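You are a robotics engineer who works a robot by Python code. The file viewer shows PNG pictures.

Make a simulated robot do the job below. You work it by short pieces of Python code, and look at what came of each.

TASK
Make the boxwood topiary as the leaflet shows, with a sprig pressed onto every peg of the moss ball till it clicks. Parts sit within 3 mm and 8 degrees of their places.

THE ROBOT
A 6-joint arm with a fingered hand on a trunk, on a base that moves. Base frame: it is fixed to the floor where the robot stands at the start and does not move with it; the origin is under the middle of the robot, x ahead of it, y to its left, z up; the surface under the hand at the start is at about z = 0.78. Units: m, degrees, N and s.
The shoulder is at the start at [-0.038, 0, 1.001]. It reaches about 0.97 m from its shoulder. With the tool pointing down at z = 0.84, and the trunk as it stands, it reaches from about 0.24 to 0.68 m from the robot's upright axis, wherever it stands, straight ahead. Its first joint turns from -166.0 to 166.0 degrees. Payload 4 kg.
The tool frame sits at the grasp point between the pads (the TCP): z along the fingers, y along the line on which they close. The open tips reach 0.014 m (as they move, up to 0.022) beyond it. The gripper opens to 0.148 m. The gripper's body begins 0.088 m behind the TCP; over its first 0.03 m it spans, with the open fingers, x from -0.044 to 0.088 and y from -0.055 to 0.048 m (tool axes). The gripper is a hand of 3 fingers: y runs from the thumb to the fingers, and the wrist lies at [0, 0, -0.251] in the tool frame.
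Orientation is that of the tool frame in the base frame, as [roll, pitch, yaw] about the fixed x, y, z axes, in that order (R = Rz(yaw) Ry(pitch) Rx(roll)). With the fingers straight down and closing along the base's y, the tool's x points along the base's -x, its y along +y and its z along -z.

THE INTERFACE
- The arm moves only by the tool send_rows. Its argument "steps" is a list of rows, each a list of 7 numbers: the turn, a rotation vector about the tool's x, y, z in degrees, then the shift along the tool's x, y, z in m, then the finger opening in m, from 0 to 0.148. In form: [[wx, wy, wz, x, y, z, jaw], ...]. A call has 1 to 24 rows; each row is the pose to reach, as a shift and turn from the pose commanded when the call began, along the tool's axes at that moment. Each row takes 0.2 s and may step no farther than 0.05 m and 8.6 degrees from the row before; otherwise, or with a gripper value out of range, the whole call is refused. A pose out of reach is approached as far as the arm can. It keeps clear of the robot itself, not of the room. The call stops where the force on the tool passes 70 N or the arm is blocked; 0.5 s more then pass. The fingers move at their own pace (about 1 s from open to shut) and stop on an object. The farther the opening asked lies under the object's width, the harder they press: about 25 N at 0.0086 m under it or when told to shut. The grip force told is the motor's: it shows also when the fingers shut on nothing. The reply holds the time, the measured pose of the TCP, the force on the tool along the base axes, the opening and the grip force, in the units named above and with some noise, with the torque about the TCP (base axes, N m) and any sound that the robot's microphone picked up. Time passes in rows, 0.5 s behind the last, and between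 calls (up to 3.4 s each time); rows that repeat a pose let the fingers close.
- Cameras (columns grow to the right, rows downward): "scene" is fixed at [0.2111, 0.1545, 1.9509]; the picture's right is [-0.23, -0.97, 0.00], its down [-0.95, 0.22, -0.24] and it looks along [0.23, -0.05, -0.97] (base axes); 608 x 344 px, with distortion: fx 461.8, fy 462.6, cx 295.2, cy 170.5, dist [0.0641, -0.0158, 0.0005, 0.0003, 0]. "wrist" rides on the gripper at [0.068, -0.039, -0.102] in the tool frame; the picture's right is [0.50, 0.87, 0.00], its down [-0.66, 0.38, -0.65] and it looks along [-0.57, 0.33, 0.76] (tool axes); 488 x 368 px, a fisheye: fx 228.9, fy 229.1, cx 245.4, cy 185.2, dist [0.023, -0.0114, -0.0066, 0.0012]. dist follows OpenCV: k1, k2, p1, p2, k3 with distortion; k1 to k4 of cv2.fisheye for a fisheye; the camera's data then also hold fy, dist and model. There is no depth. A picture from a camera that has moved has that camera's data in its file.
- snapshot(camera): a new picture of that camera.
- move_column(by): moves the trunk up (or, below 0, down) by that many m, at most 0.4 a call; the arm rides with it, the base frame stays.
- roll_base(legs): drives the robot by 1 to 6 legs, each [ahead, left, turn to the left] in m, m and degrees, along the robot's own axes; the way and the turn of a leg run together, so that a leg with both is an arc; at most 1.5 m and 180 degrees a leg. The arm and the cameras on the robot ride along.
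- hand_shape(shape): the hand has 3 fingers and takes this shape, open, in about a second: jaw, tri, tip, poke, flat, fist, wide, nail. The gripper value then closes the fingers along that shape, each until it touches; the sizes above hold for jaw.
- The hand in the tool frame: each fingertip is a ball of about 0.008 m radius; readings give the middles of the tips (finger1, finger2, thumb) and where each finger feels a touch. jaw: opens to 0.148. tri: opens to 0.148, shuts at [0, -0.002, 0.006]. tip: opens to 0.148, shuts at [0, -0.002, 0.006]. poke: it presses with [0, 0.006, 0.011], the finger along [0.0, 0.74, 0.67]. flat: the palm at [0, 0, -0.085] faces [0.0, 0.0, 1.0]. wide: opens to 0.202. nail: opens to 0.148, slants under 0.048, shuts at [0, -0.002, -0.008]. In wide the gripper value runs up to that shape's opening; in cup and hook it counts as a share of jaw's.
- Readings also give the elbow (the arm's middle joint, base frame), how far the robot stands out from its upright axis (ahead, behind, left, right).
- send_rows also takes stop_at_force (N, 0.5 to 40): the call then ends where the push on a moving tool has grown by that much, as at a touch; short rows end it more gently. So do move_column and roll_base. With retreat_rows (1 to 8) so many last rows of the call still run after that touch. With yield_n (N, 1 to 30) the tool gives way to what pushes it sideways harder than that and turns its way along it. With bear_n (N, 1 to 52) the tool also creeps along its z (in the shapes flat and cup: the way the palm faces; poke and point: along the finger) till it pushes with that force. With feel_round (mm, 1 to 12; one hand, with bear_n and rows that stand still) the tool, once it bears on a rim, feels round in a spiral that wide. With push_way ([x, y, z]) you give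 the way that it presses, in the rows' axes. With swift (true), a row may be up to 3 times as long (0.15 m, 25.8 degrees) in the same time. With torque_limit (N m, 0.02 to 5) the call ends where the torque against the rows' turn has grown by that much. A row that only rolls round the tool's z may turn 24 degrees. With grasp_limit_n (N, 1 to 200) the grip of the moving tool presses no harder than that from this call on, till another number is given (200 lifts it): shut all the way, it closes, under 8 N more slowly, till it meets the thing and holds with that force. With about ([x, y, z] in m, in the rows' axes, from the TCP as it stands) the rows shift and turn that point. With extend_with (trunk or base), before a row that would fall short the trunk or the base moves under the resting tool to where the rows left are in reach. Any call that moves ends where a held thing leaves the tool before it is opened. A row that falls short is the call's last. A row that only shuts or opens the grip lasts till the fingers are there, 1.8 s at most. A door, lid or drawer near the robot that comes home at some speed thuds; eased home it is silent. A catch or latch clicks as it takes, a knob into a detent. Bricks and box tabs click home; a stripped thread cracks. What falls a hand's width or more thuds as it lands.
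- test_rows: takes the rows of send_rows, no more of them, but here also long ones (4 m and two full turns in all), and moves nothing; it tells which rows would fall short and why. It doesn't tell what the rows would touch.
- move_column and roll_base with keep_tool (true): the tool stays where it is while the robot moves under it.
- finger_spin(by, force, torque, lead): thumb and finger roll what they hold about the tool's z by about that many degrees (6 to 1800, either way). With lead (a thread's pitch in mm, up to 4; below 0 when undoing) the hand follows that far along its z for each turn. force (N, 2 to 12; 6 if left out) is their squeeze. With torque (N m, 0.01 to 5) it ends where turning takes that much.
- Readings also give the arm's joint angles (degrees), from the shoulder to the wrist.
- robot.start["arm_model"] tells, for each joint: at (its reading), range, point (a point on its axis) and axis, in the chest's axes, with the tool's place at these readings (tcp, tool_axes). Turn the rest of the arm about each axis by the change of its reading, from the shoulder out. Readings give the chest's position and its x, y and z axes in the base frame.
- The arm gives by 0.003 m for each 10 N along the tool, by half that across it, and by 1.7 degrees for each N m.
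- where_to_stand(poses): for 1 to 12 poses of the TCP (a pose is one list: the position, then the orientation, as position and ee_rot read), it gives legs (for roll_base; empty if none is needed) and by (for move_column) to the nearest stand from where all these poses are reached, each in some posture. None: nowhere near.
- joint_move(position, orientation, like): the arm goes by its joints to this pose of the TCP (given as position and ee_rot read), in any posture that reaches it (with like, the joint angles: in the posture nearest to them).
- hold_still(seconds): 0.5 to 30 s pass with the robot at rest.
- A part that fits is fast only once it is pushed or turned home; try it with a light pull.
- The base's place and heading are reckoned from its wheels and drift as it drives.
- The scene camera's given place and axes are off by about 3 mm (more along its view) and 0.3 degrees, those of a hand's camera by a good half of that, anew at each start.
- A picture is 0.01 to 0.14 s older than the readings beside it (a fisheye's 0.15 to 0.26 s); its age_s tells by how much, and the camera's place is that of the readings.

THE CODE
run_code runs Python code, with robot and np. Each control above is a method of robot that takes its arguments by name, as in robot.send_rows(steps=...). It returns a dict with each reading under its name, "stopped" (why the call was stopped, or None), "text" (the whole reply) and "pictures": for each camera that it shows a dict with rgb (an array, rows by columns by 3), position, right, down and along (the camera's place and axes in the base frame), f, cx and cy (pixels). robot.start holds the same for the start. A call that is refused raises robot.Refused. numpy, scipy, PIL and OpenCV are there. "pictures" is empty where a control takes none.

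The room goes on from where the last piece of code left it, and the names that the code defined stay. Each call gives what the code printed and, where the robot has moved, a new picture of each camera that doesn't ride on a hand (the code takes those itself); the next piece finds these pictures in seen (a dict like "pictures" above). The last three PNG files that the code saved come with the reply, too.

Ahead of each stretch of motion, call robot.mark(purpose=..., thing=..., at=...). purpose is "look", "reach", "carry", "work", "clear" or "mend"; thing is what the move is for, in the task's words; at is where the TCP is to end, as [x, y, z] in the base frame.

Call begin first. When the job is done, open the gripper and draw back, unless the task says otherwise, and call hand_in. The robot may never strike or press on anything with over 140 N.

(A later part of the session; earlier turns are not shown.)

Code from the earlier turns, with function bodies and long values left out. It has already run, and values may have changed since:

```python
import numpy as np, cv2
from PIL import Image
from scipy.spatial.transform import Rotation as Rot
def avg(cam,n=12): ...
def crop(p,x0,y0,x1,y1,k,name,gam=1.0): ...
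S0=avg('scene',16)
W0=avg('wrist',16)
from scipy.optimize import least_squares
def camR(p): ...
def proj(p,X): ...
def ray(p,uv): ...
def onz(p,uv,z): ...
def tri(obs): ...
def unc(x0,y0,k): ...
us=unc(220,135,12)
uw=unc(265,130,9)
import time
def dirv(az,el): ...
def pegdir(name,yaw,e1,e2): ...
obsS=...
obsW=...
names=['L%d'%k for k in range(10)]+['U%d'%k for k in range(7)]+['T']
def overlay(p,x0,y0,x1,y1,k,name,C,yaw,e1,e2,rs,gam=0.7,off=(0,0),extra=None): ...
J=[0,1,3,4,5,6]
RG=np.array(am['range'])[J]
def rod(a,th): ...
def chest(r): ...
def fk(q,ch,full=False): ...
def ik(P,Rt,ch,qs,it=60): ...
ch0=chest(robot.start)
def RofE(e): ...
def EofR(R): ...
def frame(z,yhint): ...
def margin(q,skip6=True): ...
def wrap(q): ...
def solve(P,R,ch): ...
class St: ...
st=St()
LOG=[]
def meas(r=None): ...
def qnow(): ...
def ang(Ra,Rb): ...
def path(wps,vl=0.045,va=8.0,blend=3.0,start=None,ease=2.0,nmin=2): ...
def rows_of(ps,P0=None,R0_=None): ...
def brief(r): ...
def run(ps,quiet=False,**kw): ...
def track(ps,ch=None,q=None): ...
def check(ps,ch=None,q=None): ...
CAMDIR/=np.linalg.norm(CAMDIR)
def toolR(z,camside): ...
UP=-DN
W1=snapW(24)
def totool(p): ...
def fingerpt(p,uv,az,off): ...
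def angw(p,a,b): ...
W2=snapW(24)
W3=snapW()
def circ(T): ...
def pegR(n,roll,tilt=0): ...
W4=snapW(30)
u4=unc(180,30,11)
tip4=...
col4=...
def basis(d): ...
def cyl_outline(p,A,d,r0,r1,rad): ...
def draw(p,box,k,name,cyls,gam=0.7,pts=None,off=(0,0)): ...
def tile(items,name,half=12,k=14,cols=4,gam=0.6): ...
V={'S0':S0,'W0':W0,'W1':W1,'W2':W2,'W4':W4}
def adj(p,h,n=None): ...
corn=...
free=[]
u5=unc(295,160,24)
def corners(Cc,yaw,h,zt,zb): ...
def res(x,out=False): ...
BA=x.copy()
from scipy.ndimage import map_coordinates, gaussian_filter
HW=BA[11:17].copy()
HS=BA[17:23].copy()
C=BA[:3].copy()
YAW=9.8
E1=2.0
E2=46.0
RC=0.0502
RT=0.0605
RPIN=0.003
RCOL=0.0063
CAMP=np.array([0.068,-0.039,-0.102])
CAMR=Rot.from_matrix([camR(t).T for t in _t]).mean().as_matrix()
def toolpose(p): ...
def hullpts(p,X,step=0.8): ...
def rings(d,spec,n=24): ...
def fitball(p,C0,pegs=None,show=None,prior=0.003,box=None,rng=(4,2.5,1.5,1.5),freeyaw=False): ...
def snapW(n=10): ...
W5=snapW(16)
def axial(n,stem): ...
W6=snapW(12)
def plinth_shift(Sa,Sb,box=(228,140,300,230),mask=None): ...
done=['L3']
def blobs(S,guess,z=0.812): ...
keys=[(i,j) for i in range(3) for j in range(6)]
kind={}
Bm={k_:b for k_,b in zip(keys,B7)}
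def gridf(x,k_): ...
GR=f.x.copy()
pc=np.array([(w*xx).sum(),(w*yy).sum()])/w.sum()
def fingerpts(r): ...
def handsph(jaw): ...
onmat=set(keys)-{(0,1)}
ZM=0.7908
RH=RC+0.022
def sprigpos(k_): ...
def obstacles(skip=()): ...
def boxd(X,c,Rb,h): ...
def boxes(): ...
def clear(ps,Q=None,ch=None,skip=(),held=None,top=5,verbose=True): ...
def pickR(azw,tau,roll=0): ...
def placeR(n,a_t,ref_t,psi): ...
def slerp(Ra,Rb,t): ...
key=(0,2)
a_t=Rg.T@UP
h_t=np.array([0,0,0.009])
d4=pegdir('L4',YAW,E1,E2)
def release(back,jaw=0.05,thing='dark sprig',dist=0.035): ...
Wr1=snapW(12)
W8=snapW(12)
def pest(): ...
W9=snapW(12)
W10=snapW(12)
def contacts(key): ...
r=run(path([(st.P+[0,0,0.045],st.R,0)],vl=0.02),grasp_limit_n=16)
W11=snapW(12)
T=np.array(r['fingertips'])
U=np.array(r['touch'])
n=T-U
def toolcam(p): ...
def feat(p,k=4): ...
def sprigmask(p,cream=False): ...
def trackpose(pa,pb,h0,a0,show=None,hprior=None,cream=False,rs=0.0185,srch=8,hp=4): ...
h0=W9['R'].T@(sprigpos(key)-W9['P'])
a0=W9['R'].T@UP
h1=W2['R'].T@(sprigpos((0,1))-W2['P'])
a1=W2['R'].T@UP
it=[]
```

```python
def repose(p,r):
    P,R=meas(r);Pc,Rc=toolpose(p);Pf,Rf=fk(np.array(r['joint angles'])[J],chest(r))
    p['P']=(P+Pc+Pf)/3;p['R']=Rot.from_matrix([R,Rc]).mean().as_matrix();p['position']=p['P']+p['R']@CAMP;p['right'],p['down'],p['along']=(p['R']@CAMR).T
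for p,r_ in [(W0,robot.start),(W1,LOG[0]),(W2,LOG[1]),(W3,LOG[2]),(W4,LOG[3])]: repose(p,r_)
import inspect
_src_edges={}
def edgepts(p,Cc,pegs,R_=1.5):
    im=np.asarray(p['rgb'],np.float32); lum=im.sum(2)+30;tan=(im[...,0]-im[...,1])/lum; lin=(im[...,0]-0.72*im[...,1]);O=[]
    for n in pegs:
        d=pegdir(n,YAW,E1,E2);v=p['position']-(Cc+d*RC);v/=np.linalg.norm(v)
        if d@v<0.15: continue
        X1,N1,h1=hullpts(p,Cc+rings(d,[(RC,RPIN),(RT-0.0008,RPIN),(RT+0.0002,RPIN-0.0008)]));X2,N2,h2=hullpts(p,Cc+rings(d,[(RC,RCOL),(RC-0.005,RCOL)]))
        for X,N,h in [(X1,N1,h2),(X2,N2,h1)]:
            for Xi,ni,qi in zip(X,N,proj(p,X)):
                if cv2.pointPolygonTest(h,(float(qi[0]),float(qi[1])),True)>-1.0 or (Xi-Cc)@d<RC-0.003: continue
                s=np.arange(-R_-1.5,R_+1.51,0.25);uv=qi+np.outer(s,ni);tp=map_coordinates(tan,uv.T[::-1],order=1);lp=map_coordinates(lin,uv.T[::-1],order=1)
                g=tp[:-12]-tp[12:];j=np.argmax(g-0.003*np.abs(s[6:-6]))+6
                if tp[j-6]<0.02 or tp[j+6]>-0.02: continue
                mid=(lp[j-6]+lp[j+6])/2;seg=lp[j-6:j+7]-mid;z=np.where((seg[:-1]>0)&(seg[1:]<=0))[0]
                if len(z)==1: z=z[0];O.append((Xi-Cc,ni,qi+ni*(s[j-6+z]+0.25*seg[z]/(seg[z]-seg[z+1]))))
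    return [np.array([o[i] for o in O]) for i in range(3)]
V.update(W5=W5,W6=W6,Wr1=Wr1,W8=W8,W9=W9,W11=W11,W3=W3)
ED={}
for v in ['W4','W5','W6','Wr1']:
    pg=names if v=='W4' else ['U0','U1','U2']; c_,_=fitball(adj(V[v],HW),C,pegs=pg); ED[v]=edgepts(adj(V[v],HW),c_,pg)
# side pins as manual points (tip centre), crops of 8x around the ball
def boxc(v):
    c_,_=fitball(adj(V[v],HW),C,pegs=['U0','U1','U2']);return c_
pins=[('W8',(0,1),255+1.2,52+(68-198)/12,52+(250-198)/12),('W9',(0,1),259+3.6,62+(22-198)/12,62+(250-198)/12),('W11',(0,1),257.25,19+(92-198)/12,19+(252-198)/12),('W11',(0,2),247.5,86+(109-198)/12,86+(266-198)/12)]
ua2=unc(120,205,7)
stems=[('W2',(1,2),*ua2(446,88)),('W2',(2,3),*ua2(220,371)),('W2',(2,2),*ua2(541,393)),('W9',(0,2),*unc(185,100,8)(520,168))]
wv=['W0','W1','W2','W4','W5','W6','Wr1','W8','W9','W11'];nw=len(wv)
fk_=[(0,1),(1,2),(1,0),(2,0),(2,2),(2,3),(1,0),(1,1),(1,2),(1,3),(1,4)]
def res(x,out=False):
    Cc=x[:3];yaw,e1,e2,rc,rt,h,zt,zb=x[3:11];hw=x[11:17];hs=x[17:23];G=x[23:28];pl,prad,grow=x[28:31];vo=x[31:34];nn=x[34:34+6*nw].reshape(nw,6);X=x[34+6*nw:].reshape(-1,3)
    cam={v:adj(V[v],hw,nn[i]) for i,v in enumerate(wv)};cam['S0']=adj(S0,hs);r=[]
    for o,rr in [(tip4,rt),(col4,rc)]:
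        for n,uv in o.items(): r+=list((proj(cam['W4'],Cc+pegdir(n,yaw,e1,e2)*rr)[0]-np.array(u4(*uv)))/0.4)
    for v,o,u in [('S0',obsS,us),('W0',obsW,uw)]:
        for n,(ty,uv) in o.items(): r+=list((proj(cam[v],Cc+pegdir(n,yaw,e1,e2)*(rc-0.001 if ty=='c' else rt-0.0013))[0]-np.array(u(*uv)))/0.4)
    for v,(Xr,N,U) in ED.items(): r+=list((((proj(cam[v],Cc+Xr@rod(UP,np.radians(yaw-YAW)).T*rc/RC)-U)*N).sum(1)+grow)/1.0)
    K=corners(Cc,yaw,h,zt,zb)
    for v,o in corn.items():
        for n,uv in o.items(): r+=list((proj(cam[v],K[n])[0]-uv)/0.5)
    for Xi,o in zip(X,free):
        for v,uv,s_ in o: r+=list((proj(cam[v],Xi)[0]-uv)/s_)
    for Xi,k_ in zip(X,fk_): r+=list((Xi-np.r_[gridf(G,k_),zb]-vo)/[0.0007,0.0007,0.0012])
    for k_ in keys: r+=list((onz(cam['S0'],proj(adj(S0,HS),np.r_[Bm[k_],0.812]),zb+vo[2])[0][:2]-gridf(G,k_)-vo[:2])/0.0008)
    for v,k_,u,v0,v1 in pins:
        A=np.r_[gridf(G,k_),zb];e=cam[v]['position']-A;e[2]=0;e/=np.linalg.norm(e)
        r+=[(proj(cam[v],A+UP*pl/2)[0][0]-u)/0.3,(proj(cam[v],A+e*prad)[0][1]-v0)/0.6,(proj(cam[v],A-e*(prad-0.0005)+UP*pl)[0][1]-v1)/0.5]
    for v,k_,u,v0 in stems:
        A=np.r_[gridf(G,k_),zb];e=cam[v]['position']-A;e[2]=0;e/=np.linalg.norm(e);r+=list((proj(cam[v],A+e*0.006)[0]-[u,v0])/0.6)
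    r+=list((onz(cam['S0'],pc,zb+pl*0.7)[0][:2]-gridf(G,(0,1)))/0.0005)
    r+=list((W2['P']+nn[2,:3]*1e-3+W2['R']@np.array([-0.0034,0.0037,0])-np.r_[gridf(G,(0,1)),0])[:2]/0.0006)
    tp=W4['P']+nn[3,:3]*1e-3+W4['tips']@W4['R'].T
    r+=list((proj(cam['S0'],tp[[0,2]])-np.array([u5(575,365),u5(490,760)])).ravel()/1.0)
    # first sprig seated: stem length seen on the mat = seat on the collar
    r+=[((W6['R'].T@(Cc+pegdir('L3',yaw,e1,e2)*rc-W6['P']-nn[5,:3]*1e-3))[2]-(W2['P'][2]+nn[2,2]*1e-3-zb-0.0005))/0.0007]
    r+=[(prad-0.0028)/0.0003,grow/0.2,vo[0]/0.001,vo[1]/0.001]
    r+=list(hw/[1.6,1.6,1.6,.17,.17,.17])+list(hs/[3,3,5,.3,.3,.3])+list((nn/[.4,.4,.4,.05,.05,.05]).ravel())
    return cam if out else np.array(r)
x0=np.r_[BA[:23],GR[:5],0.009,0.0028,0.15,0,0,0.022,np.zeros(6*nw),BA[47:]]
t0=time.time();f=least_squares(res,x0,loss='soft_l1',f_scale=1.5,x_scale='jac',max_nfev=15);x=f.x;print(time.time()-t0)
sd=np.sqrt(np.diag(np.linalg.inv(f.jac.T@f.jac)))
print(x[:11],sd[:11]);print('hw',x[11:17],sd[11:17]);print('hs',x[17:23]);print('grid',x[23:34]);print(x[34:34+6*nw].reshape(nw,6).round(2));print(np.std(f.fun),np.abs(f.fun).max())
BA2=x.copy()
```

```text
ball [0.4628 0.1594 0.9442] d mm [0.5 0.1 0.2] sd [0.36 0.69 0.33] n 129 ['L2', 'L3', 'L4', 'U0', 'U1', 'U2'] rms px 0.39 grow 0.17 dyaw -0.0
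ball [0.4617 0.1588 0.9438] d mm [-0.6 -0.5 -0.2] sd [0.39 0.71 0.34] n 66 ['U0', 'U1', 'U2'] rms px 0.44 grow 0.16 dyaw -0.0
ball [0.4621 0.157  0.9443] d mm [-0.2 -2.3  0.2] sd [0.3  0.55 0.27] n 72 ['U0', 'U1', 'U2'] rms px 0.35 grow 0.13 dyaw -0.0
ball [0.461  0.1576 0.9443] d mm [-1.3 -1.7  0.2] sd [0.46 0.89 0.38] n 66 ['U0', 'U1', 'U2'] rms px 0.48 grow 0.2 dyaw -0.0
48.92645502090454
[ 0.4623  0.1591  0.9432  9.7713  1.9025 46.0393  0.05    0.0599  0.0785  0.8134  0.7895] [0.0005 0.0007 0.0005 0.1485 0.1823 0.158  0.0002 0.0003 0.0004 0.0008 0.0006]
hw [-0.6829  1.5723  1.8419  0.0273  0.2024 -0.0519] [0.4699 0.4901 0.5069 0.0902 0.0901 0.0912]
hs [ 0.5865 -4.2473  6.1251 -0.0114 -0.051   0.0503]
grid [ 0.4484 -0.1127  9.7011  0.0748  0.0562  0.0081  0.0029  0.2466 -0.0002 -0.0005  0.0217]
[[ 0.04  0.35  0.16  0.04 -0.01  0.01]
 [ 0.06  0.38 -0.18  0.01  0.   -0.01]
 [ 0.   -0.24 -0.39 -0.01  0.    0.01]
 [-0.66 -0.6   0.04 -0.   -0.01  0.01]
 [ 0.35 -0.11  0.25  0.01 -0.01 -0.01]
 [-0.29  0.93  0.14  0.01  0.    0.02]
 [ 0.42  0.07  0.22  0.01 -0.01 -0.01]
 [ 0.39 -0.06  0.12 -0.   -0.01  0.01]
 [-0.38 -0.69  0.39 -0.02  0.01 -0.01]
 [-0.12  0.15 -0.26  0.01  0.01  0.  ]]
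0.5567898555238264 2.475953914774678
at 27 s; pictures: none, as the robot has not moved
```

```python
C=BA2[:3].copy();YAW=9.77;HW=BA2[11:17].copy();HS=BA2[17:23].copy();GR=BA2[23:28].copy();ZM=BA2[10];SL=0.022;ZH=ZM+SL;RC=0.05;RT=0.060;RH=RC+SL
onmat.discard((0,2))
h0=W9['R'].T@(sprigpos(key)-W9['P']-np.array([-0.38,-0.69,0.39])*1e-3);a0=W9['R'].T@UP;print(h0)
hh,aa=trackpose(W9,W11,h0,a0,hprior=np.r_[circ(W11['tips'])[0][:2]*[1,0.7],0.0105])
def insert_pose(n,hh,aa,psi,gap):
    d=pegdir(n,YAW,E1,E2);R=placeR(n,aa,CAMDIR,psi);return C+d*(RT+gap+SL)-R@hh,R
P,R=insert_pose('L4',hh,aa,-20,0.008)
ps=path([(st.P+[0,0.02,0.05],slerp(st.R,R,0.25),0),(P+d4*0.06,slerp(st.R,R,0.85),0),(P+d4*0.025,R,0),(P,R,0)],vl=0.03)
Q=check(ps);L=clear(ps,Q,held=(hh,aa),skip=['L4'])
assert L[0][1][0]>0.005
r=run(ps)
def look(n,ref,h0,a0,hz,cream=False,pegs=None,trk=True):
    global Wc,Sc
    Wc=snapW(14);Sc=avg('scene',12);d=pegdir(n,YAW,E1,E2)
    print('arm err',((Wc['P']-st.P)*1e3).round(1))
    Cw,_=fitball(adj(Wc,HW),C,pegs=pegs,prior=0.001)
    T=circ(Wc['tips'])[0]
    h,a=trackpose(ref,Wc,h0,a0,hprior=np.r_[T[:2],hz],cream=cream) if trk else (h0,a0)
    side=np.cross(UP,d) if n!='T' else np.array([0,1.,0]);side/=np.linalg.norm(side);up=np.cross(d,side)
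    Hw=Wc['P']+Wc['R']@h;Aw=Wc['R']@a;Sx=Hw-Aw*SL
    for nm,cc in [('model',C),('seen',Cw)]:
        X=Sx-cc;print(nm,'gap %.1f side %.1f up %.1f'%((X@d-RT)*1e3,X@side*1e3,X@up*1e3),'| lean side %.1f up %.1f'%(np.degrees(Aw@side),np.degrees(Aw@up)))
    cam=adj(Wc,HW);c=proj(cam,C+d*0.06)[0];box=(int(c[0])-85,max(0,int(c[1])-80),int(c[0])+85,int(c[1])+75)
    cy=[(Hw,-Aw,0.010,SL,0.006,(255,255,0))]
    for m in names:
        dm=pegdir(m,YAW,E1,E2)
        if m not in done and dm@(cam['position']-C)/np.linalg.norm(cam['position']-C)>0.1: cy+=[(Cw,dm,RC,RT,RPIN),(Cw,dm,RC-0.005,RC,RCOL,(0,0,255))]
    draw(cam,box,7,'a.png',cy,gam=0.6)
    cam=adj(Sc,HS);c=proj(cam,C+d*0.07)[0];draw(cam,(int(c[0])-22,int(c[1])-22,int(c[0])+22,int(c[1])+22),20,'b.png',[(C,d,RC,RT,RPIN),cy[0]],gam=0.6)
    return h,a,Cw,side,up
h,a,Cw,side,up=look('L4',W9,h0,a0,0.0105)
```

```text
[0.0021 0.0014 0.0116]
track: n 159 inl 75 shift [-1.7  0.4 -0.5] rot [1.3 1.3 1.2] axis change 1.8 h [0.0004 0.0019 0.0111] stem [ 0.009  -0.003   0.0308]
rows 14 ik err 0.0 margins [147.  81.  39. 113.  13. 142.] max dq [ 2.5  2.9  5.5 11.   8.2  9.9] end [ 15.  37.  76.  51. 101.   6.]
clear mm: [('sL3', 13.5, 'row13/s43'), ('ball', 18.0, 'row13/s44'), ('urn', 22.9, 'row13/s44'), ('L5', 30.3, 'row13/s44'), ('(0, 3)', 37.0, 'row0/s43')]
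t: 29.8 | position: [0.4789, 0.0605, 0.9513] | ee_rot: [-122.5, -33.1, 38.9] | ft_force: [0.0, -1.5, 0.1] | torque: [0.02, 0.0, -0.02] | gripper_width: 0.0326 | finger_force: 14.9 | fingertips: [[0.0227, 0.0121, 0.0055], [-0.0211, 0.0126, 0.0042], [-0.0005, -0.0215, 0.0051]] | touch: [[0.0171, 0.01, 0.0071], [-0.0162, 0.0123, 0.0072], [0.0012, -0.0171, 0.0064]] | joint angles: [14.8, 36.7, 0.0, 76.2, 50.7, 100.9, 5.5] | joints allow a turn about the tool's z of: [160.0, -170.0]
  err mm [-0.4 -0.7 -1.1] deg 0.11
arm err [-0.4 -0.5 -0.8]
ball [0.4642 0.1582 0.9438] d mm [ 1.9 -1.   0.6] sd [0.14 0.32 0.26] n 187 ['L4', 'L5', 'T', 'U1', 'U2', 'U3'] rms px 0.35 grow 0.18 dyaw 0.0
track: n 83 inl 24 shift [-2.   1.2  2.5] rot [3.1 3.8 0.2] axis change 4.8 h [0.0001 0.0026 0.014 ] stem [ 0.0094 -0.003   0.0332]
model gap 6.1 side -0.6 up -1.6 | lean side -0.3 up -3.1
seen gap 4.8 side -2.3 up -2.1 | lean side -0.3 up -3.1
at 30 s; pictures: scene, a.png, b.png
```

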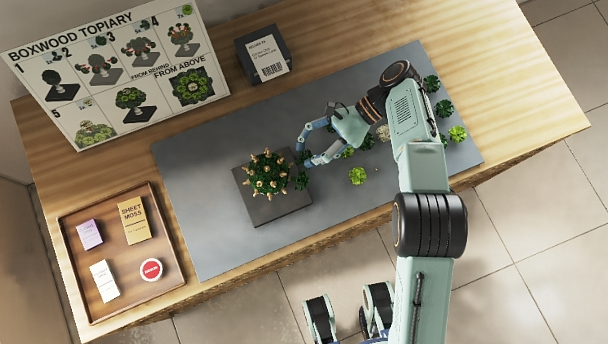

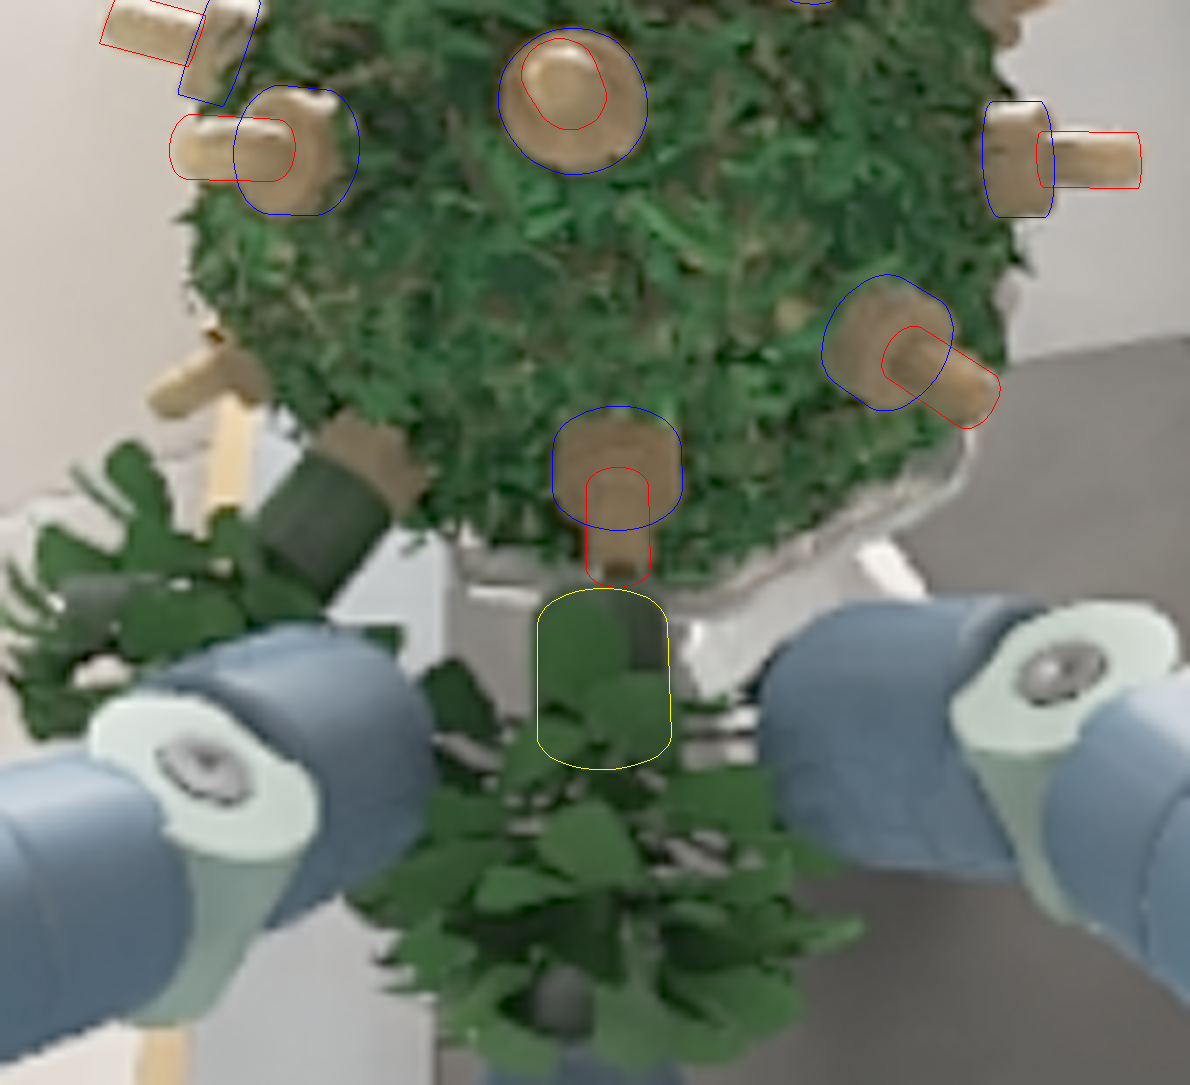

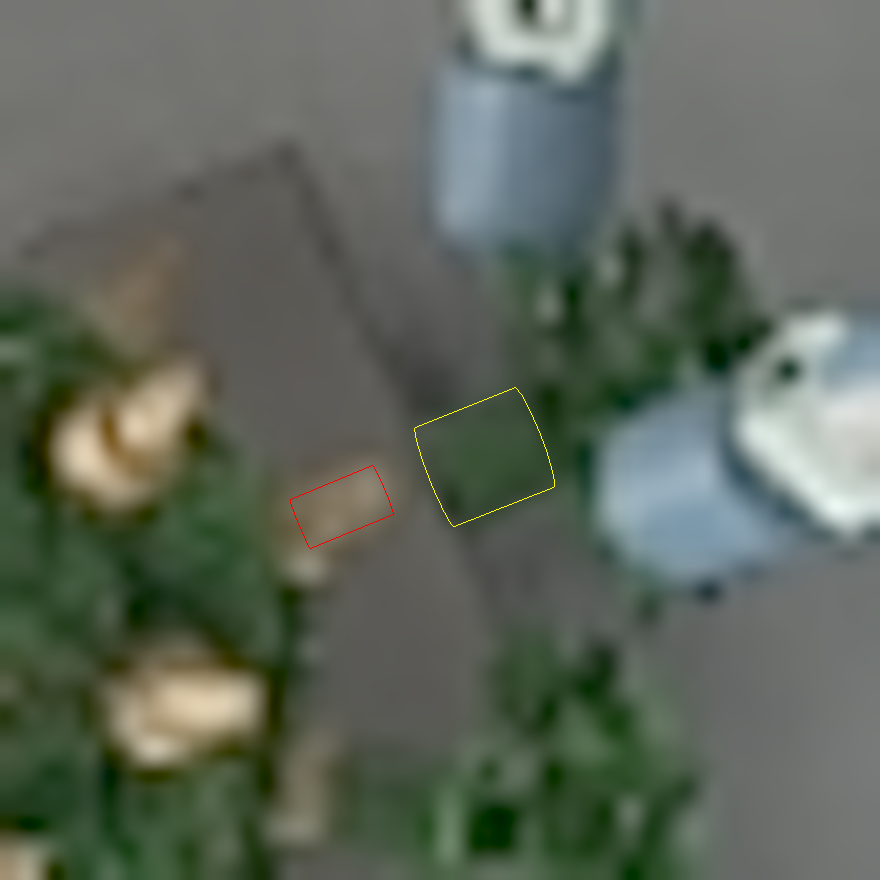

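```python
def matches(pa,pb,h0,cream=False,rs=0.0185,srch=8,hp=4,thr=0.55):
    cam=toolcam(pa);k=4;Fa=feat(pa);Fb=feat(pb);ma=sprigmask(pa,cream)
    def bl(p):
        im=np.asarray(p['rgb'],np.float32);b=((im[...,2]-im[...,0])/(im.sum(2)+15)>0.085).astype(np.uint8);return cv2.dilate(cv2.morphologyEx(b,cv2.MORPH_OPEN,np.ones((5,5))),np.ones((3,3)))
    blue=bl(pb)|bl(pa);c=proj(cam,h0)[0];O=[]
    for v in range(int(c[1])-44,int(c[1])+45,3):
        for u in range(int(c[0])-44,int(c[0])+45,3):
            if ma[v-hp:v+hp+1,u-hp:u+hp+1].mean()<0.3 or blue[v-hp:v+hp+1,u-hp:u+hp+1].mean()>0.1: continue
            rv=ray(cam,(u,v))[0];t=(h0-cam['position'])@rv;b=np.linalg.norm(cam['position']+t*rv-h0)
            if b>0.0225: continue
            X=cam['position']+(t-np.sqrt(max(rs**2-b*b,0)))*rv
            T=Fa[(v-hp)*k:(v+hp+1)*k,(u-hp)*k:(u+hp+1)*k];S=Fb[(v-hp-srch)*k:(v+hp+1+srch)*k,(u-hp-srch)*k:(u+hp+1+srch)*k]
            if T.std()<0.12: continue
            M=cv2.matchTemplate(S,T,cv2.TM_CCOEFF_NORMED);_,mx,_,lo=cv2.minMaxLoc(M)
            if mx>thr: O.append((X,np.array([u,v]),np.array([u,v])+np.array(lo)/k-srch))
    return cam,[np.array([o[i] for o in O]) for i in range(3)]
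def trackpose(pa,pb,h0,a0,show=None,hprior=None,cream=False,srch=8,rprior=10):
    cam,(X,A,B)=matches(pa,pb,h0,cream,srch=srch);vw=h0-cam['position'];vw/=np.linalg.norm(vw);hpz=h0 if hprior is None else hprior
    def pe(x,sel=slice(None)): return proj(cam,(X[sel]-h0)@Rot.from_rotvec(np.radians(x[3:])).as_matrix().T+h0+x[:3]*1e-3)-B[sel]
    e0=pe(np.zeros(6));Jm=np.stack([(pe(np.eye(6)[i]*0.5)-pe(-np.eye(6)[i]*0.5)) for i in range(6)],-1)
    Pm=np.vstack([np.r_[vw,0,0,0]/0.1,np.c_[np.zeros((3,3)),np.eye(3)/rprior]]);pb_=np.r_[(hpz-h0)@vw*1e3/0.1,0,0,0]
    def sol(w,x,e): return x+np.linalg.lstsq(np.vstack([(Jm*w[:,None,None]).reshape(-1,6),Pm]),np.r_[-(e*w[:,None]).ravel(),pb_-Pm@x],rcond=None)[0]
    best=None;rg=np.random.default_rng(0)
    for it in range(400):
        w=np.zeros(len(X));w[rg.choice(len(X),4,replace=False)]=1;x=sol(w,np.zeros(6),e0);e=np.linalg.norm(e0+Jm@x,axis=1);sc=np.exp(-e**2/1.5).sum()
        if best is None or sc>best[0]: best=(sc,x)
    x=best[1]
    for it in range(15):
        e=pe(x);en=np.linalg.norm(e,axis=1);x=sol(1/(1+(en/0.9)**2),x,e)
    h=h0+x[:3]*1e-3;a=Rot.from_rotvec(np.radians(x[3:])).apply(a0)
    print('track: n',len(X),'inl',int((en<1).sum()),'shift',x[:3].round(1),'rot',x[3:].round(1),'axis change %.1f'%np.degrees(np.arccos(min(1,a@a0))),'h',h,'stem',h-a*SL)
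    if show:
        c=proj(cam,h0)[0];box=(int(c[0])-60,int(c[1])-60,int(c[0])+60,int(c[1])+55);q=toolcam(pb)
        o=draw(q,box,8,None,[(h,-a,0.010,SL,0.006),(h0,-a0,0.010,SL,0.006,(0,0,255))],gam=0.6)
        for a_,b_,ee in zip(A,B,en):
            if ee<1: cv2.line(o,tuple(np.round((a_-box[:2]+.5)*8).astype(int)),tuple(np.round((b_-box[:2]+.5)*8).astype(int)),(255,255,0),1)
        Image.fromarray(o).save(show)
    return h,a
hp_=np.array([0.0,0.0018,0.0108])
ha,aa_=trackpose(W9,W10,h0,a0,hprior=hp_)
hb,ab=trackpose(W9,W11,h0,a0,hprior=hp_)
hc,ac=trackpose(W9,Wc,h0,a0,hprior=hp_)
hd,ad=trackpose(W10,Wc,ha,aa_,'c.png',srch=4)
def offs(n,h,a,cc,W=None):
    W=W or Wc;d=pegdir(n,YAW,E1,E2);side=np.cross(UP,d) if n!='T' else np.array([0,1.,0]);side/=np.linalg.norm(side);up=np.cross(d,side)
    Aw=W['R']@a;X=W['P']+W['R']@h-Aw*SL-cc
    print('gap %.1f side %.1f up %.1f'%((X@d-RT)*1e3,X@side*1e3,X@up*1e3),'| lean side %.1f up %.1f'%(np.degrees(Aw@side),np.degrees(Aw@up)));return X
for h_,a_ in [(ha,aa_),(hb,ab),(hc,ac),(hd,ad)]: offs('L4',h_,a_,Cw)
```

```text
track: n 256 inl 131 shift [-1.7  0.4 -0.6] rot [0.6 1.8 1.1] axis change 2.0 h [0.0003 0.0018 0.011 ] stem [ 0.009  -0.0028  0.0307]
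track: n 222 inl 95 shift [-1.8  0.4 -0.6] rot [1.6 0.5 1.5] axis change 1.3 h [0.0003 0.0018 0.011 ] stem [ 0.0086 -0.0031  0.0307]
track: n 139 inl 31 shift [-0.9  0.2 -0. ] rot [3.9 2.3 0.5] axis change 4.3 h [0.0012 0.0016 0.0115] stem [ 0.01   -0.0042  0.0308]
track: n 120 inl 87 shift [0.7 0.2 0.4] rot [ 0.  -1.  -1.2] axis change 1.3 h [0.0011 0.002  0.0113] stem [ 0.0093 -0.0028  0.0311]
gap 7.2 side -2.1 up -1.4 | lean side -0.7 up 0.1
gap 7.3 side -2.6 up -1.5 | lean side 0.6 up 0.3
gap 6.4 side -2.3 up 0.1 | lean side 1.0 up -2.7
gap 6.7 side -1.9 up -1.5 | lean side 0.5 up 0.6
at 30 s; pictures: c.png
```

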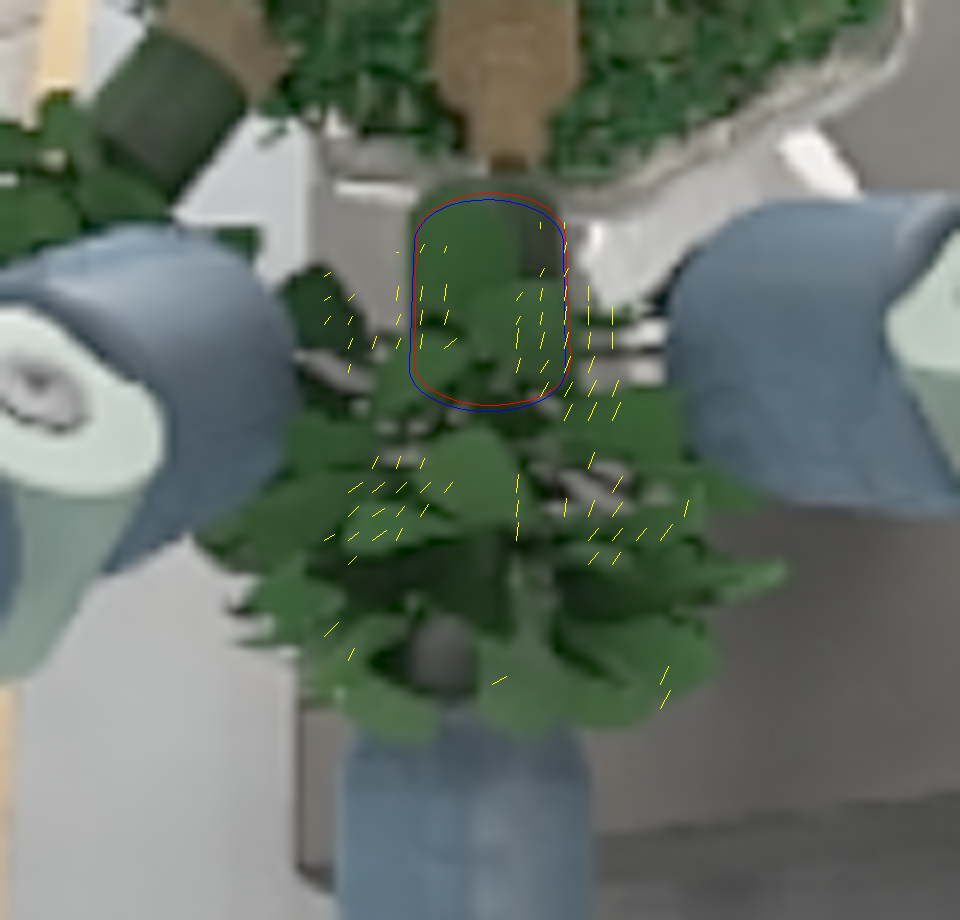

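```python
def frameof(n):
    d=pegdir(n,YAW,E1,E2);side=np.cross(UP,d) if n!='T' else np.array([0,1.,0]);side/=np.linalg.norm(side);return d,side,np.cross(d,side)
def report(n,h,a,cc):
    d,side,up=frameof(n);R=meas()[1];X=pest()+R@(h-a*SL)-cc;F=np.array(st.r.get('mean force',st.r['ft_force']))
    print('  seat gap %.1f side %.1f up %.1f | F out %.1f side %.1f up %.1f | heard %s | stopped %s'%((X@d-RC)*1e3,X@side*1e3,X@up*1e3,F@d,F@side,F@up,st.r.get('heard'),bool(st.r['stopped'])))
    return X@d-RC
def press(n,h,a,cc,ds,du,gap,thing='dark sprig',F=6,over=0.003):
    d,side,up=frameof(n);R=st.R.copy();Pa=st.P+side*ds*1e-3+up*du*1e-3;g=gap*1e-3;L=g+RT-RC+over
    robot.mark(purpose='work',thing=thing,at=list(Pa-d*(g+RT-RC)))
    s0=max(0,g-0.004);ss=[s0*0.7,s0+0.001]+list(np.linspace(s0+0.001,L,int(np.ceil((L-s0-0.001)/0.002))+1)[1:])
    r=run([(Pa-d*s,R,0) for s in ss],stop_at_force=F,quiet=True)
    if r['stopped']: st.P=Pa+d*((pest()-Wc['P']+Wc['Pcmd']-Pa)@d);st.R=R
    print('press: tips',r['fingertips'],'grip',r['finger_force']);report(n,h,a,cc)
    return 'snap' in str(r.get('heard')) or 'click' in str(r.get('heard'))
def pull(n,h,a,cc):
    d=frameof(n)[0];P0=st.P.copy();R=st.R.copy();m0=pest()
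    r=run([(P0+d*0.001,R,0),(P0+d*0.002,R,0),(P0+d*0.003,R,0)],stop_at_force=3,quiet=True)
    if r['stopped']: st.P=P0+d*((pest()-m0)@d);st.R=R
    print('pull: moved %.1f mm'%((pest()-m0)@d*1e3));report(n,h,a,cc);return bool(r['stopped'])
Wc['Pcmd']=st.P.copy()
ok=press('L4',hd,ad,Cw,2.0,1.1,6.3)
print(st.r.keys())
if ok: print(pull('L4',hd,ad,Cw))
Wd=snapW(10);crop(Wd,160,50,330,210,7,'a.png',0.6)
```

```text
press: tips [[0.0207, 0.0123, 0.0052], [-0.0211, 0.0126, 0.0042], [-0.0005, -0.0215, 0.0051]] grip 15.7
  seat gap 0.8 side -0.1 up -0.3 | F out 3.0 side -2.3 up -1.0 | heard snap | stopped True
dict_keys(['stopped', 'text', 't', 'position', 'ee_rot', 'ft_force', 'torque', 'gripper_width', 'finger_force', 'shape', 'fingertips', 'touch', 'joint angles', 'elbow', "joints allow a turn about the tool's z of", 'trunk travel left (down, up)', 'robot x, y, heading', 'stands out', 'chest position', 'chest axes', 'heard', 'stopped in row 10', 'pictures'])
pull: moved 0.0 mm
  seat gap 0.8 side -0.0 up -0.3 | F out -0.9 side -2.6 up -0.1 | heard None | stopped True
True
at 34 s; pictures: scene, a.png
```

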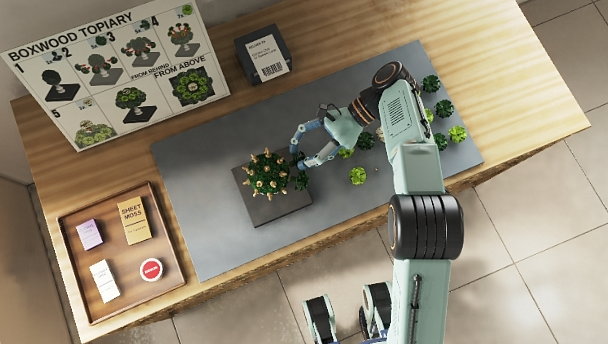

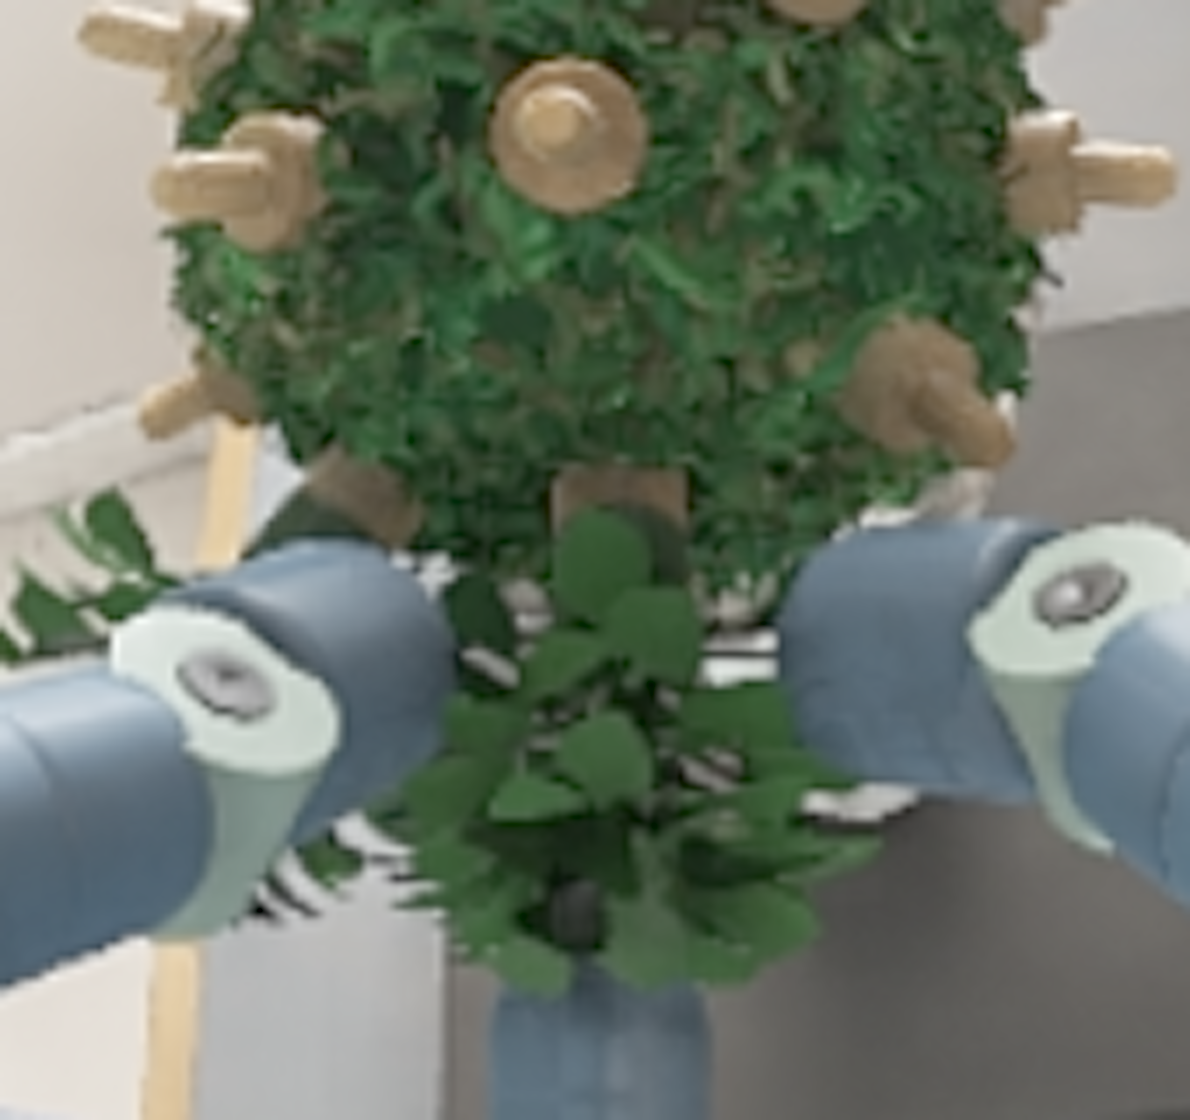

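```python
done=['L3','L4']
def grip(tau,e=0.003):
    t=np.radians(tau);return np.array([0,0,0.0055+e]),np.array([0,0,-np.cos(t)])-CAMDIR*np.sin(t)
def quick(P,R,ch):
    Wp=P-0.251*R[:,2]; l=ch[1].T@(Wp-ch[0]); a=-np.degrees(np.arctan2(l[1],l[0]))
    q,e=ik(P,R,ch,[a,10,80,0,60,0],it=40);q=wrap(q)
    if e>1e-4: return -99,q
    if q[4]<0: q[3]=wrap(q[3]+180);q[4]*=-1;q[5]=wrap(q[5]+180)
    m=np.minimum(q-RG[:,0],RG[:,1]-q);return min(m[1],m[2],m[4],q[2]-15),q
def pegmargin(n,tau,psi,ch):
    h,a=grip(tau);R=placeR(n,a,CAMDIR,psi);d=pegdir(n,YAW,E1,E2)
    return min(quick(C+d*(RH+s)-R@h,R,ch)[0] for s in (0,0.04))
for dz in (-0.1,0,0.16):
    ch=(ch0[0]+[0,0,dz],ch0[1]);print('dz',dz)
    for n in ['L2','L1','L0']:
        print(' ',n,[(tau,psi,round(pegmargin(n,tau,psi,ch))) for tau in (0,25,40) for psi in ((20,45) if tau else (0,))])
for dx,dy in [(0,0),(0.07,0.0),(0.07,0.08),(0.1,-0.1),(0.11,0.05)]:
    ch=(ch0[0]+[dx,dy,0.16],ch0[1]);print('stance',dx,dy)
    for n in ['L5','L6','L7','L8','L9']:
        print(' ',n,[[round(pegmargin(n,tau,psi,ch)) for psi in (-40,-20,0,20,40)] for tau in (30,40,50)])
```

```text
dz -0.1
  L2 [(0, 0, -16), (25, 20, -6), (25, 45, -10), (40, 20, 4), (40, 45, -1)]
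  L1 [(0, 0, -4), (25, 20, 10), (25, 45, 14), (40, 20, 20), (40, 45, 26)]
  L0 [(0, 0, 9), (25, 20, 17), (25, 45, 7), (40, 20, 19), (40, 45, -69)]
dz 0
  L2 [(0, 0, -17), (25, 20, -15), (25, 45, -17), (40, 20, -6), (40, 45, -9)]
  L1 [(0, 0, -4), (25, 20, 4), (25, 45, 10), (40, 20, 12), (40, 45, 20)]
  L0 [(0, 0, 12), (25, 20, 24), (25, 45, 14), (40, 20, 29), (40, 45, 12)]
dz 0.16
  L2 [(0, 0, -7), (25, 20, -12), (25, 45, -11), (40, 20, -10), (40, 45, -8)]
  L1 [(0, 0, 8), (25, 20, 6), (25, 45, 14), (40, 20, 10), (40, 45, 21)]
  L0 [(0, 0, 15), (25, 20, 33), (25, 45, 23), (40, 20, 41), (40, 45, 24)]
stance 0 0
  L5 [[-99, -99, -99, 2, 9], [-99, -99, 2, 19, 24], [-99, -99, 19, 33, 37]]
  L6 [[-99, -99, -99, -99, -99], [-99, -99, -99, -99, -99], [-99, -99, -99, -99, -99]]
  L7 [[-99, -99, -99, -99, -99], [-99, -99, -99, -99, -99], [-99, -99, -99, -99, -99]]
  L8 [[-99, -99, -99, -99, -99], [-99, -99, -99, -99, -99], [20, 15, -99, -99, -99]]
  L9 [[26, 24, 17, -33, -99], [37, 35, 26, 11, -99], [42, 47, 36, 17, -99]]
stance 0.07 0.0
  L5 [[-99, -2, 10, 17, 19], [-99, 7, 21, 29, 31], [-9, 16, 32, 42, 43]]
  L6 [[-99, -99, -99, -99, -99], [-99, -99, -99, -99, -5], [-99, -99, 8, 15, 16]]
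  L7 [[-99, -99, -99, -99, -99], [-99, -99, -99, -99, -99], [-99, -99, -99, -99, -99]]
  L8 [[-4, -10, -99, -99, -99], [12, 10, 1, -99, -99], [25, 25, 17, 0, -99]]
  L9 [[26, 25, 20, 11, -1], [36, 36, 30, 18, 2], [33, 42, 40, 25, 5]]
stance 0.07 0.08
  L5 [[-99, -8, 4, 11, 12], [-99, 3, 17, 24, 25], [-9, 14, 29, 36, 37]]
  L6 [[-99, -99, -99, -99, -99], [-99, -99, -99, -99, -99], [-99, -1, 10, 14, 11]]
  L7 [[-99, -99, -99, -99, -99], [-99, -99, -99, -99, -99], [9, 12, 9, -1, -99]]
  L8 [[10, 8, 2, -10, -99], [22, 21, 15, 2, -99], [34, 34, 27, 13, -10]]
  L9 [[32, 33, 29, 21, 11], [29, 36, 38, 27, 13], [21, 30, 42, 33, 16]]
stance 0.1 -0.1
  L5 [[-6, 9, 20, 27, 29], [-4, 16, 30, 39, 40], [0, 23, 40, 47, 38]]
  L6 [[-99, -99, -99, -99, -99], [-99, -99, -99, 4, 9], [-99, -99, 12, 23, 25]]
  L7 [[-99, -99, -99, -99, -99], [-99, -99, -99, -99, -99], [-99, -99, -99, -99, -99]]
  L8 [[-99, -99, -99, -99, -99], [-99, -99, -99, -99, -99], [12, 11, -2, -99, -99]]
  L9 [[16, 14, 7, -22, -99], [27, 26, 18, 4, -99], [39, 38, 29, 13, -99]]
stance 0.11 0.05
  L5 [[-7, 5, 14, 19, 19], [-1, 14, 25, 31, 31], [5, 23, 36, 43, 41]]
  L6 [[-99, -99, -99, -10, -10], [-99, -5, 4, 8, 7], [-3, 11, 20, 23, 20]]
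  L7 [[-99, -99, -99, -99, -99], [-3, 1, 0, -7, -99], [12, 17, 17, 11, 0]]
  L8 [[9, 9, 4, -5, -26], [21, 21, 16, 6, -10], [32, 34, 29, 17, 0]]
  L9 [[30, 31, 27, 20, 10], [29, 35, 37, 27, 14], [21, 28, 39, 33, 17]]
at 34 s; pictures: none, as the robot has not moved
```

```python
def pegpose(n,tau,psi,s=0,e=0.003):
    h,a=grip(tau,e);R=placeR(n,a,CAMDIR,psi);return C+pegdir(n,YAW,E1,E2)*(RH+s)-R@h,R
def wts(L):
    r=robot.where_to_stand(poses=[[float(x) for x in np.r_[P,EofR(R)]] for P,R in L]);return r['text'].replace('\n',' ')
for tau in (35,40,45,50,55,60):
    print(tau,'L6',wts([pegpose('L6',tau,20,0.02)]),'| L7',wts([pegpose('L7',tau,-15,0.02)]),'| both',wts([pegpose('L6',tau,20,0.02),pegpose('L7',tau,-15,0.02)]))
for tau in (0,25,40): print(tau,'L2',wts([pegpose('L2',tau,20,0.03)]))
P,R=pegpose('L7',50,-15,0.02)
print(robot.test_rows(steps=rows_of([(st.P+[0,0,0.15],st.R,0.03),(P,R,0.03)]))['text'])
print(st.r['text'])
```

```text
35 L6 legs: None by: None | L7 legs: None by: None | both legs: None by: None
40 L6 legs: None by: None | L7 legs: None by: None | both legs: None by: None
45 L6 legs: None by: None | L7 legs: [[0.0, 0.225, 0.0], [0.0, 0.0, -90.0]] by: 0.1 | both legs: None by: None
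50 L6 legs: [[0.075, -0.225, 0.0], [0.0, 0.0, -90.0]] by: 0.1 | L7 legs: [[0.0, 0.225, 0.0], [0.0, 0.0, -60.0]] by: 0.1 | both legs: None by: None
55 L6 legs: [[0.075, -0.225, 0.0], [0.0, 0.0, -60.0]] by: 0.1 | L7 legs: [[0.0, 0.225, 0.0]] by: 0.1 | both legs: [[0.0, 0.075, 0.0], [0.0, 0.0, -90.0]] by: 0.1
60 L6 legs: [[0.075, -0.225, 0.0]] by: 0.1 | L7 legs: [[0.0, 0.225, 0.0]] by: 0.1 | both legs: [[0.0, 0.075, 0.0], [0.0, 0.0, -60.0]] by: 0.1
0 L2 legs: [[-0.075, 0.0, 0.0]] by: 0.1
25 L2 legs: [[-0.075, -0.075, 0.0]] by: 0.0
40 L2 legs: [] by: -0.1
would fall short: row 2 (row 2: joint 5 at its end (1 is at the shoulder); short by 0.194 m and 109.0 degrees; no clear posture reaches the last pose from here; it does with the base 0.1 m ahead and 0.0 to the left and the trunk moved by 0.15; with extend_with the robot looks for a place from which the rows are in reach)
fingertips at the last pose, as now bent (base frame): [[0.527, 0.218, 0.95], [0.564, 0.208, 0.934], [0.545, 0.184, 0.959]]
t: 33.8
position: [0.4787, 0.0768, 0.9534]
ee_rot: [-122.7, -32.9, 39.1]
ft_force: [-2.7, 0.4, -0.1]
torque: [-0.01, 0.05, -0.01]
gripper_width: 0.0327
finger_force: 16.4
shape: jaw
fingertips: [[0.0207, 0.0123, 0.0052], [-0.0211, 0.0126, 0.0042], [0.0, -0.0219, 0.0059]]
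touch: [[0.0169, 0.0099, 0.0065], [-0.0181, 0.0104, 0.0057], [0.0008, -0.0167, 0.0066]]
joint angles: [13.2, 36.0, 0.0, 77.2, 51.1, 99.5, 6.1]
elbow: [0.2571, -0.0583, 1.2285]
joints allow a turn about the tool's z of: [160.0, -170.0]
trunk travel left (down, up): [-0.15, 0.167]
robot x, y, heading: [0.0005, -0.0026, -0.2]
stands out: [0.618, 0.316, 0.359, 0.26]
chest position: [-0.0677, -0.0002, 1.0061]
chest axes: [[0.9807, 0.0, -0.1957], [0.0, 1.0, 0.0], [0.1957, 0.0, 0.9807]]
stopped in row 3: the force on the tool changed by as much as was asked; the commanded pose now lies on the row's line, as far along as the tool got
at 34 s; pictures: scene
```

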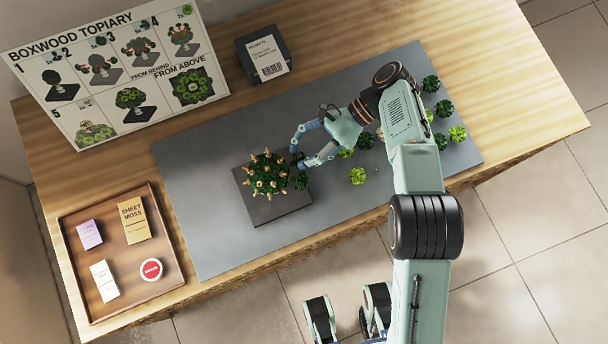

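```python
def placeopts(n,ch,taus,psis,e=0.003,jaw=0.044,roll=0):
    d=pegdir(n,YAW,E1,E2);out={}
    for tau in taus:
        row=[]
        for psi in psis:
            h,a=grip(tau,e);R=placeR(n,a,CAMDIR,psi);P=C+d*RH-R@h
            m=min(quick(P+d*s,R,ch)[0] for s in (0,0.025));c=clear([(P,R,jaw),(P+d*0.01,R,jaw)],skip=[n],verbose=False)[0]
            row.append('%d/%d'%(m,round(c[1][0]*1e3)))
        print(n,'tau',tau,' '.join('%7s'%x for x in row))
def pickopts(keys_,ch,tau,azs,e=0.003,jaw=0.054):
    for k_ in keys_:
        row=[]
        for A in azs:
            R=pickR(A,tau);P=sprigpos(k_)-R@grip(tau,e)[0];m,q=quick(P,R,ch)
            L=[x for x in clear([(P,R,jaw),(P-R[:,2]*0.015,R,jaw),(P-R[:,2]*0.03,R,jaw)],skip=[k_],verbose=False)]
            row.append('%d/%d/%d'%(m,q[4],round(L[0][1][0]*1e3)))
        print(k_,' '.join('%10s'%x for x in row))
ch=chest(st.r);psis=range(-120,121,20);print('         ',' '.join('%7d'%p for p in psis))
placeopts('L2',ch,(25,35),psis);done.append('L2');placeopts('L1',ch,(25,35),psis);done.append('L1');placeopts('L0',ch,(0,20),psis);done=['L3','L4']
azs=range(10,360,30)
for tau in (35,20):
    print('tau',tau,' '.join('%10d'%p for p in azs));pickopts([k_ for k_ in sorted(onmat) if kind[k_]=='D'],ch,tau,azs)
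```

```text
-120    -100     -80     -60     -40     -20       0      20      40      60      80     100     120
L2 tau 25    0/-4     0/6     0/7   -2/-4  -4/-12  -7/-11   -9/-4   -12/6  -14/11  -15/10   -15/6   -13/6   -11/9
L2 tau 35    5/-7     7/5     6/6    4/-6   2/-15   0/-13   -4/-5    -7/4    -9/9  -10/14  -10/11    -8/9   -12/9
L1 tau 25  -10/-4   -13/6   -15/7  -13/-4 -10/-12  -5/-11    0/-4     5/6    9/11   13/10    15/6    13/6     5/9
L1 tau 35  -17/-7   -13/5   -15/6  -13/-6  -9/-15  -2/-13    4/-5    10/4    16/9   21/14   19/11     9/9     0/9
L0 tau 0    12/0    12/8    12/9    12/0   12/-6   12/-6    12/0    12/8    12/9    12/0   12/-6   12/-6    12/0
L0 tau 20    9/-3    16/6    18/7   20/-3  24/-10  29/-10   28/-3    23/6   17/12    10/7     5/3     0/3    -2/7
tau 35         10         40         70        100        130        160        190        220        250        280        310        340
(0, 3)    18/96/2   35/79/-3   55/59/-7    39/38/3    26/16/6    22/10/6    29/29/2  43/49/-21   46/68/-8    28/86/3  14/100/-8  9/105/-20
(0, 4)   11/103/2  33/81/-21   56/58/-8    43/35/3   31/12/-8  29/12/-20    37/33/2  53/54/-21   39/75/-8    19/95/3 -99/113/-8 -99/109/-20
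(1, 1)    6/108/2  23/91/-21   43/71/-8    50/50/3   34/28/-8   26/7/-20    28/18/2  39/39/-21   55/59/-8    35/79/3   16/98/-8  3/111/-20
(1, 3)  -99/125/2  20/94/-21   45/69/-8    55/44/3   40/20/-8   35/3/-20    40/26/2  55/49/-21   43/71/-8  -30/120/3 -99/126/-8 -99/130/-20
(1, 5)  -99/108/2 -99/97/-21   39/70/-8    65/42/3   52/16/-8  49/12/-20    58/36/2   53/61/-3   13/91/-7  -99/104/6 -99/111/-8 -99/112/-2
(2, 0)  -99/129/3  -99/121/6    29/85/6    53/61/6   50/37/-8   39/13/-2    38/10/2  48/34/-21   56/58/-8    32/82/3 -99/102/-8 -99/129/-20
(2, 1)  -99/129/2 -99/121/-21   30/84/-8    57/57/3   51/33/-8   41/8/-20    42/15/2  54/39/-21   51/63/-8    24/90/3 -99/124/-8 -99/130/-20
(2, 5)  -99/112/2 -99/102/-21  -99/89/-8    42/52/3   62/25/-8  64/15/-20    58/37/2   32/65/-3 -99/101/-7  -99/106/6  -99/115/6  -99/116/6
tau 20         10         40         70        100        130        160        190        220        250        280        310        340
(0, 3)    39/75/3    49/65/7   55/51/-3    44/36/0    37/22/8   35/18/10    38/29/2  47/44/-16   56/58/-3   44/70/10   36/78/-4  34/80/-16
(0, 4)    35/79/2  47/67/-16   61/52/-3    50/36/0   43/24/-4  42/23/-16    47/34/2  56/49/-16   50/64/-3    38/76/0   30/84/-4  28/86/-16
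(1, 1)    33/81/2  41/73/-16   54/60/-3    53/45/0   43/30/-4  39/20/-16    40/24/2  46/37/-16   57/52/-3    48/66/0   37/77/-4  32/82/-16
(1, 3)    25/89/2  37/77/-16   53/61/-3    61/45/0   52/30/-4  49/24/-16    52/33/2  61/47/-16   51/63/-3    36/78/0   24/90/-4  19/95/-16
(1, 5)   -99/94/2  10/90/-16   39/66/-3   55/48/10   65/35/-4  65/33/-16    60/44/3    47/60/7   26/79/-3  -99/106/0 -99/114/-3  -99/118/7
(2, 0)    15/97/3   27/87/10    42/72/8    58/56/0   59/40/-3    52/28/7    51/27/2  57/38/-16   60/54/-3   44/70/10   29/85/-4  17/97/-16
(2, 1)  -99/105/2  23/89/-16   42/72/-3    58/55/0   61/39/-4  55/28/-16    55/30/2  63/43/-16   55/59/-3    38/76/0   19/92/-4 -99/105/-16
(2, 5)  -99/101/2 -99/96/-16  -99/92/-3   29/62/10   44/46/-4  48/42/-16    41/51/3    20/70/7  -99/87/-3  -99/108/0   -99/97/8 -99/101/10
at 34 s; pictures: none, as the robot has not moved
```

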